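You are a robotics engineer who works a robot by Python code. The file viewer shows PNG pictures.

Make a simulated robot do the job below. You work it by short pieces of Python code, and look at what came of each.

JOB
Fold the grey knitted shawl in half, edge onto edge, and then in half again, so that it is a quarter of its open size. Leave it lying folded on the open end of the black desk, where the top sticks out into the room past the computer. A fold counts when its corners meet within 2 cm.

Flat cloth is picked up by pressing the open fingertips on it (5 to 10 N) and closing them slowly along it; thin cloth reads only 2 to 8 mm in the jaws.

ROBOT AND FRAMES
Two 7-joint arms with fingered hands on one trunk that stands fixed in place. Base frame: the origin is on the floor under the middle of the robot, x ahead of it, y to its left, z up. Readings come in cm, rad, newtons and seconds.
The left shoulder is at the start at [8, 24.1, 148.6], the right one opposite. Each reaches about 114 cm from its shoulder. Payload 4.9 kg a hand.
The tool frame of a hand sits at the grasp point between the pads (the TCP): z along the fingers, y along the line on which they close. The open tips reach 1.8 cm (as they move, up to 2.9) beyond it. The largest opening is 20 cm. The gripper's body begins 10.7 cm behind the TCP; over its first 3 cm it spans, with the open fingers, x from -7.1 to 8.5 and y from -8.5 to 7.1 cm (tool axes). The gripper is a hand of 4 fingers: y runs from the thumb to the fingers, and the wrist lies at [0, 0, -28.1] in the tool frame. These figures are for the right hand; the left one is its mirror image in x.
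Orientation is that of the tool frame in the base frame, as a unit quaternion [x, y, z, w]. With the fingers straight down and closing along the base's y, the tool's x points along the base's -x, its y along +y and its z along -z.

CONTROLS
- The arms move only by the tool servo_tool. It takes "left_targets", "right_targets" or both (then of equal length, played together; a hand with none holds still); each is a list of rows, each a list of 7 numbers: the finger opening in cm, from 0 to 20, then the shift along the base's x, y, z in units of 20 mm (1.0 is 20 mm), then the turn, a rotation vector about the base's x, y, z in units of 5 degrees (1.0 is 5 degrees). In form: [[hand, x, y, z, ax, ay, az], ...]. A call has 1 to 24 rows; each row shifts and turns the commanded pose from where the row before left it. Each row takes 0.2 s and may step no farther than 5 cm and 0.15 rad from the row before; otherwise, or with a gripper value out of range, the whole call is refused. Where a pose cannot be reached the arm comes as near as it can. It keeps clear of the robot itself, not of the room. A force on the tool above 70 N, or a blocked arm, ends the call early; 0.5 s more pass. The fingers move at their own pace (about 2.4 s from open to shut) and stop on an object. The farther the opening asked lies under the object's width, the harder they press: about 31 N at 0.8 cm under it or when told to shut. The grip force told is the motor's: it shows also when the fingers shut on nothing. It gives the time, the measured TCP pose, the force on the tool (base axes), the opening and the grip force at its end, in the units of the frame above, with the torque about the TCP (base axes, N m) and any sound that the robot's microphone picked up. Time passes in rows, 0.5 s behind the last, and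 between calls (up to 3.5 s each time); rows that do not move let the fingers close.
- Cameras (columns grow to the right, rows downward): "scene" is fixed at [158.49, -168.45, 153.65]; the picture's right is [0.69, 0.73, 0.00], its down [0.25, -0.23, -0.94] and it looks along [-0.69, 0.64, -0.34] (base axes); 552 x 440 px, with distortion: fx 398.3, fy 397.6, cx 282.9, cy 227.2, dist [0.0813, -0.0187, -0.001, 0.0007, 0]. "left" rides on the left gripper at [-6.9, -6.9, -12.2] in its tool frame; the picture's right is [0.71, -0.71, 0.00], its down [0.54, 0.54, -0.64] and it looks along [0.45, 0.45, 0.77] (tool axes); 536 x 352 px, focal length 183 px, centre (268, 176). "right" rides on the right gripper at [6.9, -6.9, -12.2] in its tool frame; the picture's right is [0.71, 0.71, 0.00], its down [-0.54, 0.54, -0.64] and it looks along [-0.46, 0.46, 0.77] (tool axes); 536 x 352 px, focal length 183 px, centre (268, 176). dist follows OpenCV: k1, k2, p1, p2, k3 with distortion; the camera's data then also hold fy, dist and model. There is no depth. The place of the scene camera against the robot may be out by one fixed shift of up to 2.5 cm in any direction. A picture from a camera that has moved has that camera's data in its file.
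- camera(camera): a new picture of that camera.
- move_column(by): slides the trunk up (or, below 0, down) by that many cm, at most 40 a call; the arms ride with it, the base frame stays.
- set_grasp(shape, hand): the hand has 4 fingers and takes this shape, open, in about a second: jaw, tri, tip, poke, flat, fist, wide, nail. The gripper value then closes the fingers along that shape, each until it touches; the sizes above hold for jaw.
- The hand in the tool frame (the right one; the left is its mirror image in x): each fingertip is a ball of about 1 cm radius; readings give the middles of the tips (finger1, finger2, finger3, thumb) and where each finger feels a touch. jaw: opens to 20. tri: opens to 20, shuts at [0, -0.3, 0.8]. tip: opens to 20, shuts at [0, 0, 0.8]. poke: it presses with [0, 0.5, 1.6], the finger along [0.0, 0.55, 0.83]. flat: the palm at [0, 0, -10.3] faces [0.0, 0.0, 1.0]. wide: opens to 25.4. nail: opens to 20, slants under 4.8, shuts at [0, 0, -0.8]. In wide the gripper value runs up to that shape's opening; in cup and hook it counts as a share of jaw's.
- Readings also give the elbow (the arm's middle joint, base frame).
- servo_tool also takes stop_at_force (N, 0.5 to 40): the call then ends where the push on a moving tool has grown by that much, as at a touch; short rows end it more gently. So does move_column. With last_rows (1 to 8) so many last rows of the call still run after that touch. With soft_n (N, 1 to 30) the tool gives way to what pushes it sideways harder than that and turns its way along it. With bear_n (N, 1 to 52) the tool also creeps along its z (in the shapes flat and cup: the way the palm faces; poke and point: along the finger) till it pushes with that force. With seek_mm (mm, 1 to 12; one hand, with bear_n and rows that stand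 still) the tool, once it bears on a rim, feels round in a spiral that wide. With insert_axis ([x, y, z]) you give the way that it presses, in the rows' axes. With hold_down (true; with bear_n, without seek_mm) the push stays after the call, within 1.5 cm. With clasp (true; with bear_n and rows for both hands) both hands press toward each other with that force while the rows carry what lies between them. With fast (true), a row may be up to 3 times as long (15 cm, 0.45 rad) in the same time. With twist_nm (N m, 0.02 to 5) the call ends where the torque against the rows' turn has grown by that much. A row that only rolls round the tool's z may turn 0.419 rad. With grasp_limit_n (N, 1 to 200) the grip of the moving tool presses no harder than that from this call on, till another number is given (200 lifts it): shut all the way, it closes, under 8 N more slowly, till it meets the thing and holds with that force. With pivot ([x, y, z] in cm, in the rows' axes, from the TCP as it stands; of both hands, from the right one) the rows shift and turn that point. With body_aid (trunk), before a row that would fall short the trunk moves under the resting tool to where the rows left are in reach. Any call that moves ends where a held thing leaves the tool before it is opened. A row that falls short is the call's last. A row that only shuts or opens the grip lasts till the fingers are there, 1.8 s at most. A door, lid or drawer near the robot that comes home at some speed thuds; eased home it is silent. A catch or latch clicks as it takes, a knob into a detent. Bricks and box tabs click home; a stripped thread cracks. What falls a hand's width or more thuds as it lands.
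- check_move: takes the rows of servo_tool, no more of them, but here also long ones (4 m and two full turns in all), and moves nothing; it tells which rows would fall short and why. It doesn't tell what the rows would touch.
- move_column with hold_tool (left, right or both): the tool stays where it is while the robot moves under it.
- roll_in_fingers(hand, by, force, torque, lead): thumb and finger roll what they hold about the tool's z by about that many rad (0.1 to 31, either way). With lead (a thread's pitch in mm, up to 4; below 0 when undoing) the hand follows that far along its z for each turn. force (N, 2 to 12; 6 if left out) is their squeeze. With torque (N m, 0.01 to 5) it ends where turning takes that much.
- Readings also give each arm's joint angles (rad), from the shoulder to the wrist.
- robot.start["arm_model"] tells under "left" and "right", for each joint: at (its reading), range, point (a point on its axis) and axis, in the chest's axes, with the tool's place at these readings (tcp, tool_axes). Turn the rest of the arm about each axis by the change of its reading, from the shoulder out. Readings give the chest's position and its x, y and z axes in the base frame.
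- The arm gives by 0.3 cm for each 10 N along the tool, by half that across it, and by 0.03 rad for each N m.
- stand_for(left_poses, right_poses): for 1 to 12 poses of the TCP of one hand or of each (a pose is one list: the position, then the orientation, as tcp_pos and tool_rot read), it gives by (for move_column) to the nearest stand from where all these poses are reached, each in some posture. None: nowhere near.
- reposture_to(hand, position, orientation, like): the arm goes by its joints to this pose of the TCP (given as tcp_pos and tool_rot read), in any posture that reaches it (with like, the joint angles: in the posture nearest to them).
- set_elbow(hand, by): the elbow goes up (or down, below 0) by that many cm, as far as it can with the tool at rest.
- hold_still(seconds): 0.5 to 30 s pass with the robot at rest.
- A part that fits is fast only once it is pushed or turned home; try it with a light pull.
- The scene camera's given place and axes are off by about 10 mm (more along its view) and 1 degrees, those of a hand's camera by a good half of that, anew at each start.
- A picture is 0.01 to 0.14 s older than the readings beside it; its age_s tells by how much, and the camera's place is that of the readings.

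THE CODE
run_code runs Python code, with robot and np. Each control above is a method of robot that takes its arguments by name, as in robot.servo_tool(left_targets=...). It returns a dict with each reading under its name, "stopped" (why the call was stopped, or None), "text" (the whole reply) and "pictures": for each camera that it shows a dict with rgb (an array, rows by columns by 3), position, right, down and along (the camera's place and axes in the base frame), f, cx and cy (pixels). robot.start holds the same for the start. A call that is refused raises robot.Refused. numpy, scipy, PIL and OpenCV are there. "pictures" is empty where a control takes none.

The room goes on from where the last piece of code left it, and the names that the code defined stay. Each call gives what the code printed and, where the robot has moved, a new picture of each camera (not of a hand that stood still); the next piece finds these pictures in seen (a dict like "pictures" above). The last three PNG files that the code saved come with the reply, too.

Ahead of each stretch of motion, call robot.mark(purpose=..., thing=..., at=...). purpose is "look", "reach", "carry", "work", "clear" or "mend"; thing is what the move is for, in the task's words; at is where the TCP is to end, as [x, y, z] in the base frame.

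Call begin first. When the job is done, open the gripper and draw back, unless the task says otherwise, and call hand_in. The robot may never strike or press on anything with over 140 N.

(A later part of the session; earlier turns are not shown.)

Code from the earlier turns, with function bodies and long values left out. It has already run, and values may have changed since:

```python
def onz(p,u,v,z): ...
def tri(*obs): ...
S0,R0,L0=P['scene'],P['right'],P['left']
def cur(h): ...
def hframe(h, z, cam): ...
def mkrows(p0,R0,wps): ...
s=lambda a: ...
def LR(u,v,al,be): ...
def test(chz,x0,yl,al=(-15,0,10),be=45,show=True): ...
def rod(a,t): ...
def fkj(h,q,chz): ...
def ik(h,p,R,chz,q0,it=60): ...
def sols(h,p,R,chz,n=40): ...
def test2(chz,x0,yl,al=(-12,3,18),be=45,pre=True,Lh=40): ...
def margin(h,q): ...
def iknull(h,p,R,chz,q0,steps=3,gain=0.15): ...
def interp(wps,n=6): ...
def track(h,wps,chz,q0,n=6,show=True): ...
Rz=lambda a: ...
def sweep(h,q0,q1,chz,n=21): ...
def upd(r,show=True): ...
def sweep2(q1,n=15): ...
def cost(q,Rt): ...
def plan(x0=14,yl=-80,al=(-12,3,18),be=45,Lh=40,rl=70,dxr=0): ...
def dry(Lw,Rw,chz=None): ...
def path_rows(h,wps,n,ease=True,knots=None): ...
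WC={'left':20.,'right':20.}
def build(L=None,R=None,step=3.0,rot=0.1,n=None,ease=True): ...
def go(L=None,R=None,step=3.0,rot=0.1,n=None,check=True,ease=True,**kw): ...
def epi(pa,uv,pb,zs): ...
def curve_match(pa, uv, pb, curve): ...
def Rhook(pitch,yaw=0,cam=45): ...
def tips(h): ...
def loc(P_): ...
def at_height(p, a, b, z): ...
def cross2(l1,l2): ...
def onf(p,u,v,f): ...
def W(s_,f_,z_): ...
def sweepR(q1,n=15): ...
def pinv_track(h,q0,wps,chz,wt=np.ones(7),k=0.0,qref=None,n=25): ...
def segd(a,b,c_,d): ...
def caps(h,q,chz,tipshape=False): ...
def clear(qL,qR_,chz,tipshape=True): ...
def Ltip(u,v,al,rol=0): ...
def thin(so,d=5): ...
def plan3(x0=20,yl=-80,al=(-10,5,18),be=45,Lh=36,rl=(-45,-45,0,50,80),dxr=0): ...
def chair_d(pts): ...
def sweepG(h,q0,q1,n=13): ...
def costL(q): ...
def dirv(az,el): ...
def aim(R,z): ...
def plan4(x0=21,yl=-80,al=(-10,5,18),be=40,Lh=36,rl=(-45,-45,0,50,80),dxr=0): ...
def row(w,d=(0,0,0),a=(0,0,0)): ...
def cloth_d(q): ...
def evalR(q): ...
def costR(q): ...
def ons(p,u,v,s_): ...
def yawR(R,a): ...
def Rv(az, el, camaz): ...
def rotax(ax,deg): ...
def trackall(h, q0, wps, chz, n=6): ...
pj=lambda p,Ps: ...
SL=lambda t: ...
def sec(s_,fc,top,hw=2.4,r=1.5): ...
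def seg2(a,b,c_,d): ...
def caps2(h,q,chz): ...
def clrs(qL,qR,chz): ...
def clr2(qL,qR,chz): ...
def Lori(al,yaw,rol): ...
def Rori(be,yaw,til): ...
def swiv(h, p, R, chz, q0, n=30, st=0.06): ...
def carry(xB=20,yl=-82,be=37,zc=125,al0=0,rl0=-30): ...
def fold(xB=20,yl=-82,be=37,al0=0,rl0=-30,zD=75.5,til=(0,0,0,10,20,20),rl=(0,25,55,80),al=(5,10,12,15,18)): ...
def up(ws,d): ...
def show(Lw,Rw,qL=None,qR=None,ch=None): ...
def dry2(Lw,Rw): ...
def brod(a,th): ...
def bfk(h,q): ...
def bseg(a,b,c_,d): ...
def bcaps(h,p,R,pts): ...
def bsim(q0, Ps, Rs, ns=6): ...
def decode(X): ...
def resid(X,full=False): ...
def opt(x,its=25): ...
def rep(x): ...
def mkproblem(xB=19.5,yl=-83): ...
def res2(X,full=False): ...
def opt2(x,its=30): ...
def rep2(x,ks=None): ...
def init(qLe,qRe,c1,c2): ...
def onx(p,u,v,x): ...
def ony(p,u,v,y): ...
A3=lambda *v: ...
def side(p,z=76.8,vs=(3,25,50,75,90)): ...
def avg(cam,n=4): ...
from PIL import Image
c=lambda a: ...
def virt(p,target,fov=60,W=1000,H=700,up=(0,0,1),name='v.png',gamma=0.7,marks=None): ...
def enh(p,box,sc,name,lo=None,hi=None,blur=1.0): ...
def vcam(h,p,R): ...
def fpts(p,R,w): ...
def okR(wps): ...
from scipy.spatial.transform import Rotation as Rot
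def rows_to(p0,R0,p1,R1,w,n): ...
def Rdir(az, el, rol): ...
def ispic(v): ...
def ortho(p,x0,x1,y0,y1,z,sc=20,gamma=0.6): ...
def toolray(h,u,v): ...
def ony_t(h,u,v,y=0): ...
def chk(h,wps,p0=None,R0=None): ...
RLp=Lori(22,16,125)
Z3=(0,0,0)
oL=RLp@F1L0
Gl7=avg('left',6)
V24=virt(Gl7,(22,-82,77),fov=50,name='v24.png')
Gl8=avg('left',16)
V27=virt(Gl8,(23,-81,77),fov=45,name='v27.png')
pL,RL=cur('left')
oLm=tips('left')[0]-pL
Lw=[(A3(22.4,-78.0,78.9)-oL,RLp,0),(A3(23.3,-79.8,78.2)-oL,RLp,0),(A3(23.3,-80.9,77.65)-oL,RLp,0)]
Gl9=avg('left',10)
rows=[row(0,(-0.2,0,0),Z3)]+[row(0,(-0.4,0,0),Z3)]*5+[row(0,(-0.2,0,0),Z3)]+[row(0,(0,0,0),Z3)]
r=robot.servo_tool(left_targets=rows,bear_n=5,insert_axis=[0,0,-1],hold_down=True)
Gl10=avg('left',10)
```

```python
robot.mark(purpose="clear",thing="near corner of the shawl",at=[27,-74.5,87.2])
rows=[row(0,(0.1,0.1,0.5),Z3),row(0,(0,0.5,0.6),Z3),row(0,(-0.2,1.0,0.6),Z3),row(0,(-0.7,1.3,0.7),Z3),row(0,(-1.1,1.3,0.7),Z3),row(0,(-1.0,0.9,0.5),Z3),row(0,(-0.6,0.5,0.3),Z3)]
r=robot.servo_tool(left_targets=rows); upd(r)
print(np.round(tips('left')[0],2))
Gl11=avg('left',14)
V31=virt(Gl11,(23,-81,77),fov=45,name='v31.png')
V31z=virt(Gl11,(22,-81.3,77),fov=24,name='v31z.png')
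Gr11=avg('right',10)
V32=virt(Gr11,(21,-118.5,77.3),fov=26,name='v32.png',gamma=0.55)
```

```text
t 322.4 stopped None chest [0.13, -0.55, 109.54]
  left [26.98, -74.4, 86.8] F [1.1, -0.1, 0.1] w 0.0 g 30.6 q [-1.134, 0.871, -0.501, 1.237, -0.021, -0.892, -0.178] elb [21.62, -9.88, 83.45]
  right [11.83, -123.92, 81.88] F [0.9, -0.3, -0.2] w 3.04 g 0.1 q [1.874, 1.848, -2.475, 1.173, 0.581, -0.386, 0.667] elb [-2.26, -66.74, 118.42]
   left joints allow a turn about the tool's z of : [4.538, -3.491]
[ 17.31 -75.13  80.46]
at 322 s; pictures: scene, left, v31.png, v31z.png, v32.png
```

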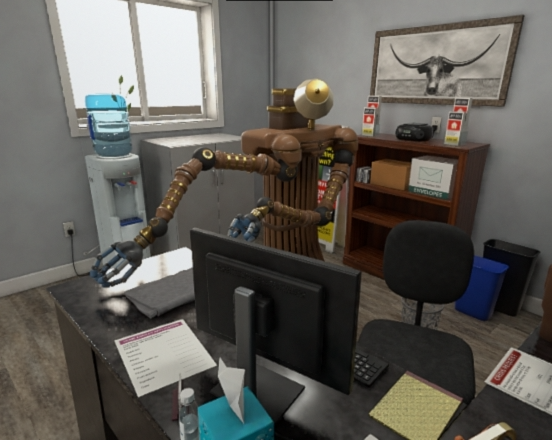

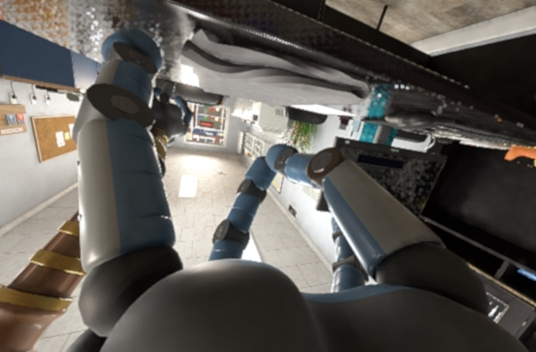

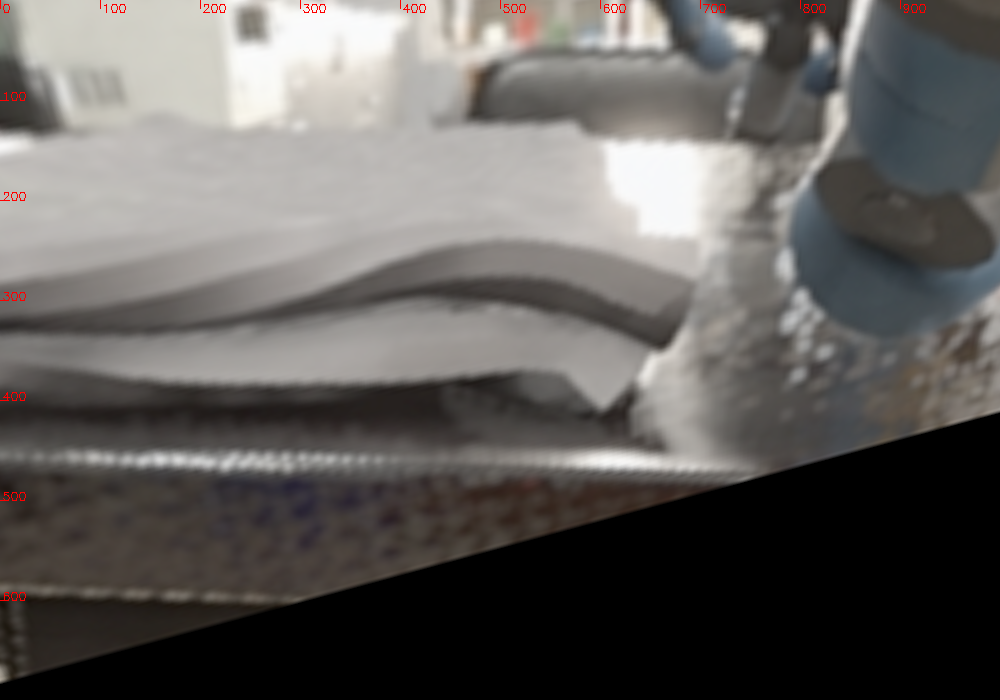

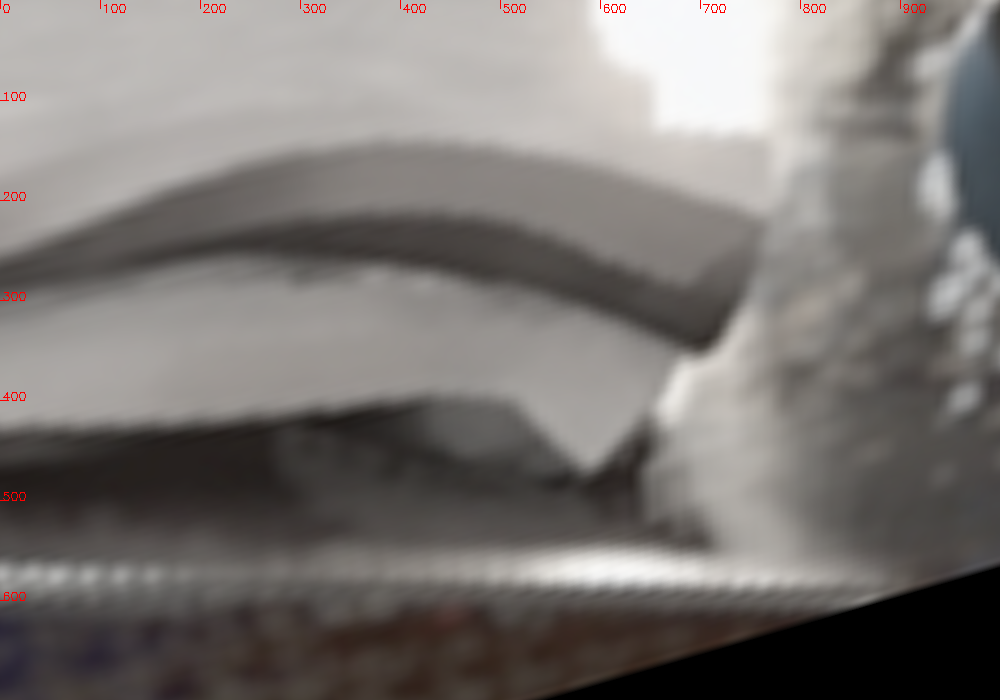

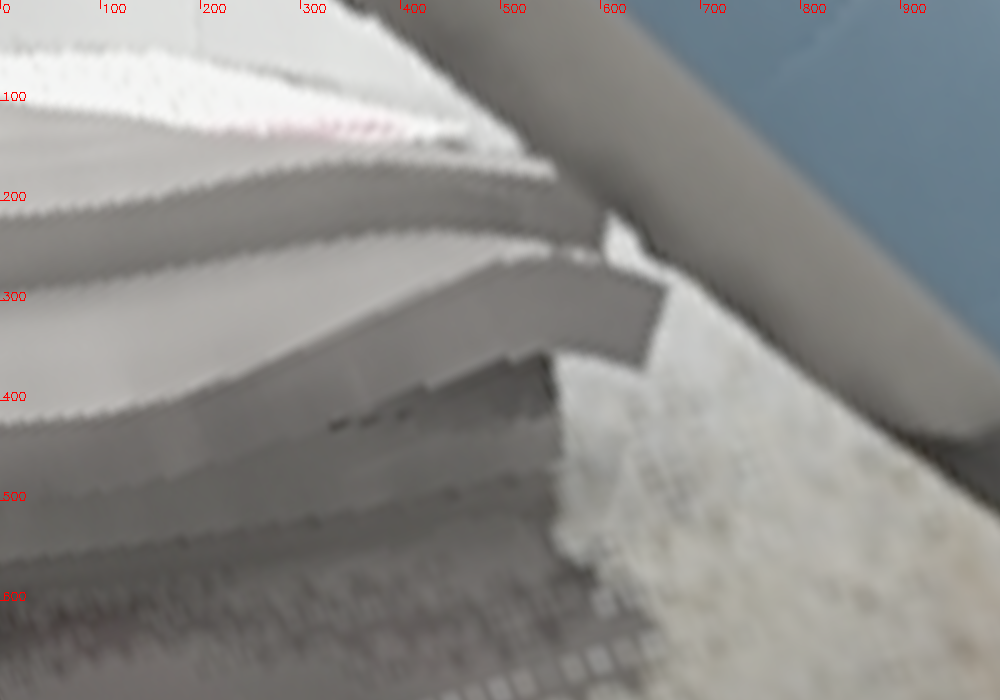

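```python
print('Q',np.round(onz(V31,603,412,75.9),2),'P',[np.round(onz(V31,662,348,z),2) for z in (76.7,77,77.3)])
pR,RR=cur('right'); pL,RL=cur('left')
def both(Rw_,Lw_):
    rr=[];p0_,R0_=pR,RR
    for p_,R_,w_,n_ in Rw_: rr+=rows_to(p0_,R0_,p_,R_,w_,n_); p0_,R0_=np.array(p_),R_
    ll=[];p0_,R0_=pL,RL
    for p_,R_,w_,n_ in Lw_: ll+=rows_to(p0_,R0_,p_,R_,w_,n_); p0_,R0_=np.array(p_),R_
    return ll,rr
for pe,Re in [(A3(28,-92,104),Rdir(0,55,50)),(A3(30,-95,104),Rdir(0,55,60)),(A3(30,-98,104),Rdir(0,60,70)),(A3(26,-100,102),Rdir(0,60,80)),(A3(32,-94,106),Rdir(0,65,80))]:
    Rm_=Rot.from_rotvec(Rot.from_matrix(Re@RR.T).as_rotvec()*0.3).as_matrix()@RR
    ll,rr=both([(A3(17,-120,93),Rm_,3,5),(pe,Re,20,11)],[(A3(36,-50,97),Lori(25,16,100),20,16)])
    vc=vcam('right',pe,Re)
    print(pe,np.round(vc['position'],1),np.round(pj(vc,[A3(21,-81,77),A3(21,-120,77),A3(42,-81,77),A3(42,-120,77)]),0).tolist(),robot.check_move(left_targets=ll,right_targets=rr)['text'].split('\n')[0][:200])
```

```text
Q [ 21.16 -81.    75.9 ] P [array([ 20.08, -82.54,  76.7 ]), array([ 20.14, -81.38,  77.  ]), array([ 20.21, -80.21,  77.3 ])]
[ 28. -92. 104.] [ 20.5 -79.9 110.4] [[451.0, -166.0], [226.0, 73.0], [475.0, 69.0], [279.0, 133.0]] right hand would fall short: row 7, 8, 9, 10, 11, 12, 13, 14, 15, 16 (row 7: the arm would meet the robot's body; short by 1.8 cm and 0.017 rad; another posture of the arm reaches the last pose; with 
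[ 30. -95. 104.] [ 21.5 -84.  111.2] [[537.0, -191.0], [228.0, 50.0], [487.0, 88.0], [274.0, 127.0]] right hand would fall short: row 7, 8, 9, 10, 11, 12, 13, 14, 15, 16 (row 7: the arm would meet the robot's body; short by 1.1 cm and 0.017 rad; another posture of the arm reaches the last pose; with 
[ 30. -98. 104.] [ 20.8 -89.  112.9] [[546.0, -105.0], [228.0, 44.0], [467.0, 120.0], [264.0, 132.0]] right hand would fall short: row 7, 8, 9, 10, 11, 12, 13, 14, 15, 16 (row 7: the arm would meet the robot's body; short by 0.4 cm and 0.017 rad; another posture of the arm reaches the last pose; with 
[  26. -100.  102.] [ 16.4 -92.4 111.7] [[540.0, 21.0], [240.0, 60.0], [448.0, 177.0], [261.0, 148.0]] right hand would fall short: row 7, 8, 9, 10, 11, 12, 13, 14, 15, 16 (row 7: the arm would meet the robot's body; short by 0.4 cm and 0.017 rad; another posture of the arm reaches the last pose; with 
[ 32. -94. 106.] [ 22.4 -87.3 116.3] [[449.0, -33.0], [206.0, 29.0], [400.0, 128.0], [235.0, 123.0]] right hand would fall short: row 7, 8, 9, 10, 11, 12, 13, 14, 15, 16 (row 7: the arm would meet the robot's body; short by 1.5 cm and 0.035 rad; another posture of the arm reaches the last pose; with
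at 322 s; pictures: scene
```

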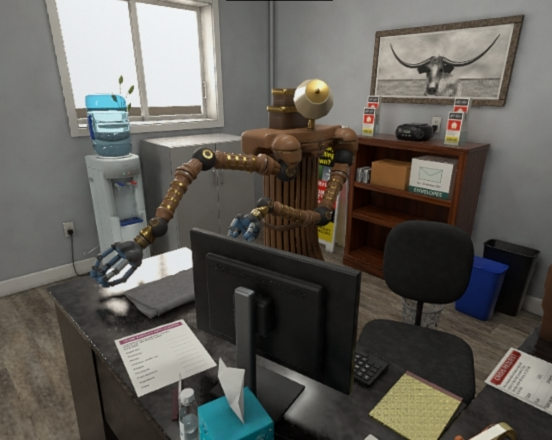

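```python
dz=A3(0,0,25)
for pe,Re in [(A3(28,-92,102),Rdir(0,62,80)),(A3(27,-90,102),Rdir(0,68,85)),(A3(28,-86,103),Rdir(0,75,90)),(A3(28,-82,103),Rdir(0,80,90))]:
  for pl,Rl in [(A3(42,-35,108),Lori(35,25,100))]:
    ll,rr=both([(pe-dz,Re,20,16)],[(pl-dz,Rl,20,16)])
    vc=vcam('right',pe,Re)
    print(pe,np.round(vc['position'],1),np.round(pj(vc,[A3(21,-81,77),A3(21,-120,77),A3(42,-81,77),A3(42,-120,77)]),0).tolist(),robot.check_move(left_targets=ll,right_targets=rr)['text'].split('\n')[0][:260])
```

```text
[ 28. -92. 102.] [ 18.4 -84.8 112. ] [[435.0, 14.0], [203.0, 54.0], [391.0, 158.0], [232.0, 140.0]] every row is in reach
[ 27. -90. 102.] [ 17.3 -84.6 113. ] [[388.0, 44.0], [180.0, 56.0], [356.0, 163.0], [209.0, 143.0]] every row is in reach
[ 28. -86. 103.] [ 18.2 -82.8 114.8] [[340.0, 46.0], [140.0, 41.0], [317.0, 155.0], [174.0, 135.0]] right hand would fall short: row 10, 11, 12, 13, 14, 15, 16 (row 10: the arm would meet the robot's body; short by 1.5 cm and 0.052 rad; another posture of the arm reaches the last pose; with body_aid the robot looks for a place from which the rows are in reac
[ 28. -82. 103.] [ 18.2 -79.9 115. ] [[301.0, 45.0], [100.0, 42.0], [291.0, 152.0], [146.0, 138.0]] right hand would fall short: row 4, 9, 10, 11, 12, 13, 14, 15, 16 (row 4: joint 1, 3 at its end (1 is at the shoulder); short by 1.9 cm and 0.052 rad; another posture of the arm reaches the last pose; with body_aid the robot looks for a place from which the ro
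at 322 s; pictures: scene
```

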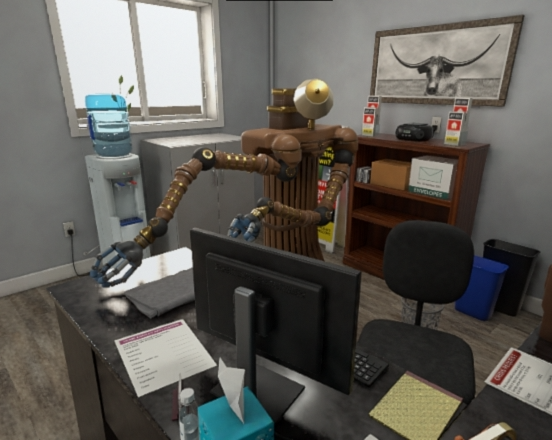

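```python
pe,Re=A3(28.5,-88.5,105),Rdir(0,70,86)
robot.mark(purpose="clear",thing="grey knitted shawl",at=pe.tolist())
r=robot.move_column(by=28); upd(r)
pR,RR=cur('right'); pL,RL=cur('left')
ll,rr=both([(pe,Re,20,14)],[(A3(38,-38,112),Lori(35,22,105),20,14)])
t=robot.check_move(left_targets=ll,right_targets=rr)['text'].split('\n')[0]; print(t[:300])
if t.startswith('every'):
    r=robot.servo_tool(left_targets=ll,right_targets=rr); upd(r); WC['left']=WC['right']=20
    GF={k:avg(k,10) for k in ('scene','left','right')}
    Image.fromarray(ortho(GF['right'],12,52,-128,-72,77.5,sc=16,gamma=0.7)).save('top.png')
    VF=virt(GF['right'],(21,-81.5,77),fov=22,up=(0,-1,0),name='vf.png')
    im=Image.fromarray(np.asarray(GF['scene']['rgb']).astype(np.uint8)); a=Image.fromarray(np.asarray(S0['rgb']).astype(np.uint8))
    Image.fromarray(np.hstack([np.asarray(a),np.asarray(im)])).resize((1656,660),Image.LANCZOS).save('cmp.png')
```

```text
t 326.5 stopped None chest [0.19, -0.94, 137.35]
  left [26.97, -74.51, 114.76] F [-0.5, 0.1, 0.1] w 0.0 g 30.7 q [-1.133, 0.869, -0.503, 1.244, -0.021, -0.895, -0.176] elb [21.76, -9.86, 111.34]
  right [11.95, -124.0, 109.72] F [0.4, 0.5, 0.0] w 3.04 g 0.0 q [1.873, 1.854, -2.48, 1.178, 0.579, -0.386, 0.675] elb [-2.41, -66.86, 146.87]
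every row is in reach
t 329.9 stopped None chest [0.16, -0.36, 137.61]
  left [38.08, -38.0, 112.16] F [-0.1, -0.2, -0.4] w 19.93 g 0.0 q [-0.777, 0.351, -0.353, 2.203, 0.131, -1.555, -0.213] elb [20.51, 9.68, 97.14]
  right [28.49, -88.19, 105.17] F [0.6, 0.4, -0.3] w 19.87 g 0.0 q [1.864, 2.1, -2.246, 1.868, 1.534, -0.771, -0.73] elb [-0.42, -63.06, 158.02]
   left joints allow a turn about the tool's z of : [4.887, -3.491]
   right joints allow a turn about the tool's z of : [3.665, -2.269]
at 330 s; pictures: scene, right, left, top.png, vf.png, cmp.png
```

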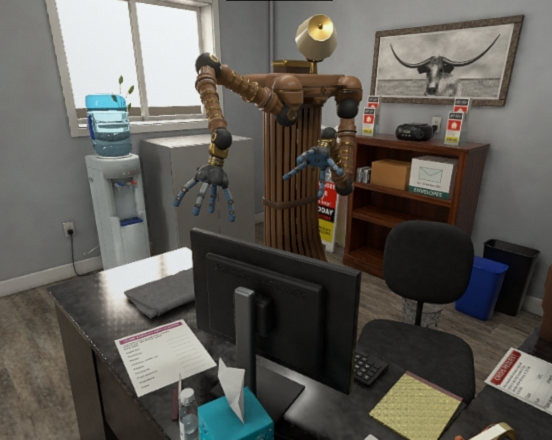

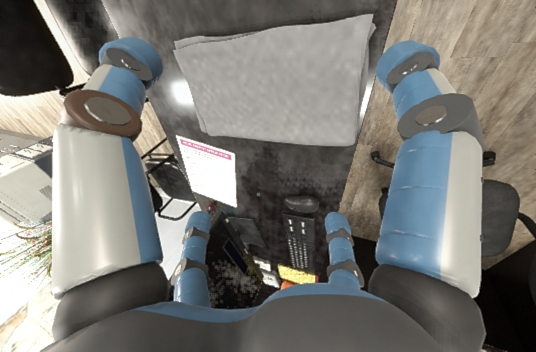

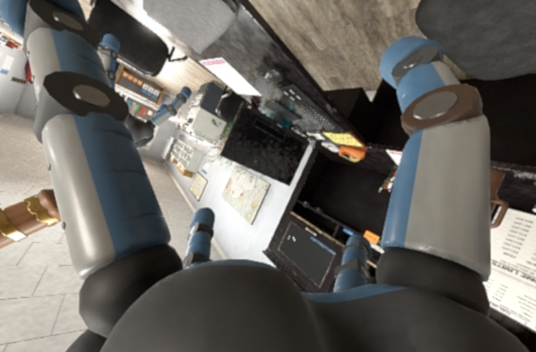

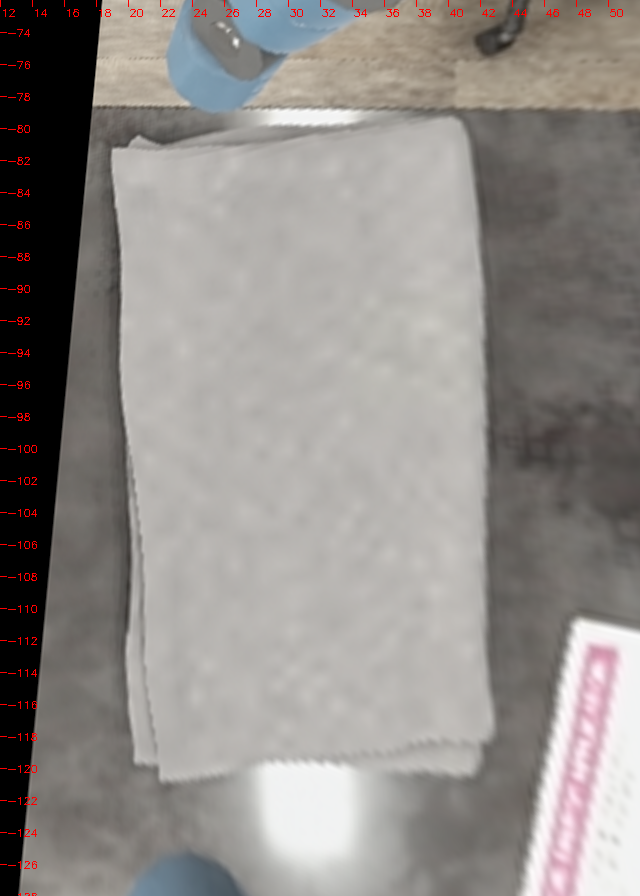

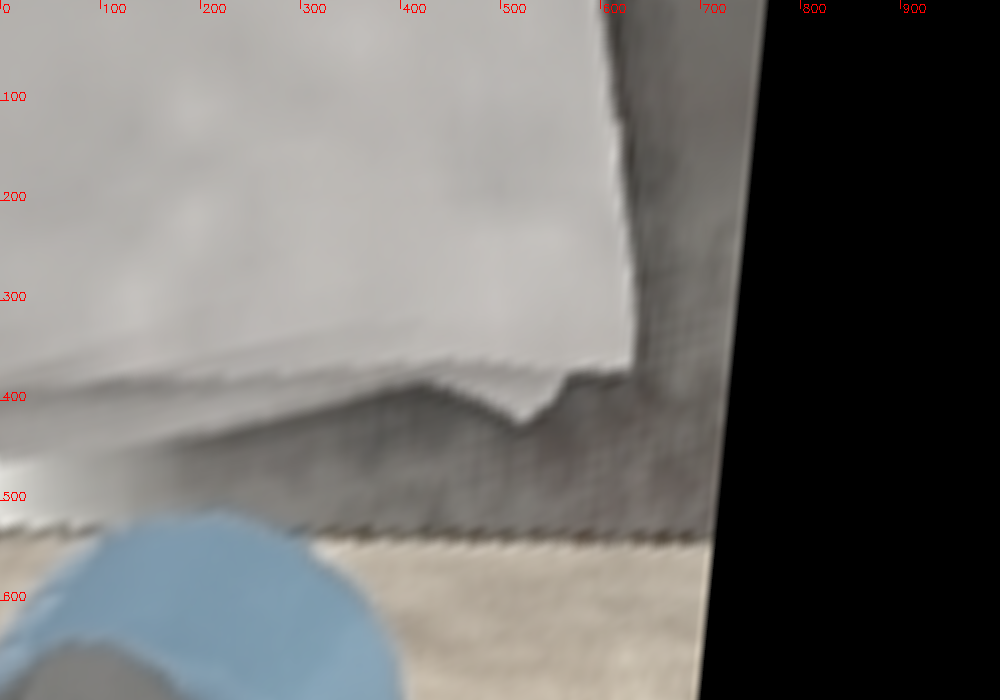

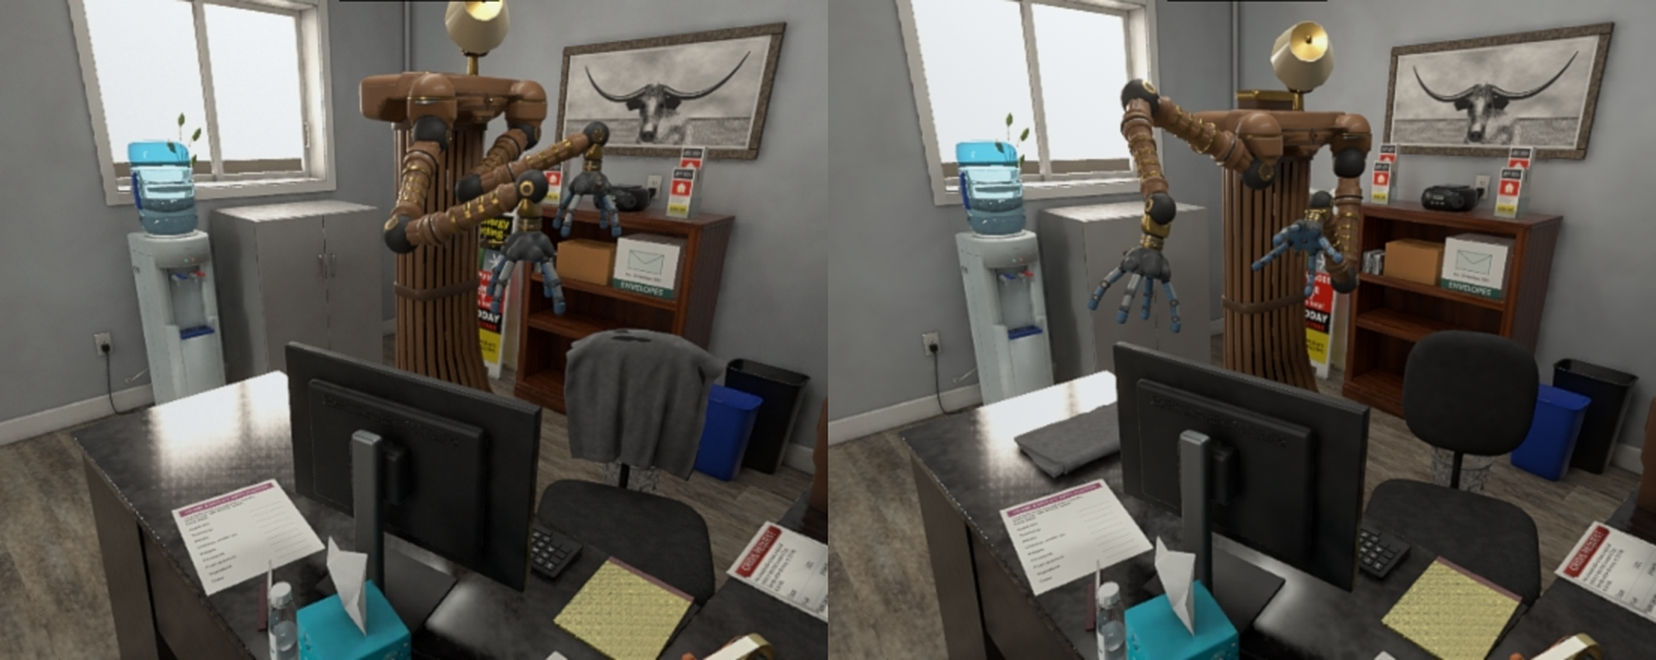

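Request:
hand_in()

```text
Handed in.
```

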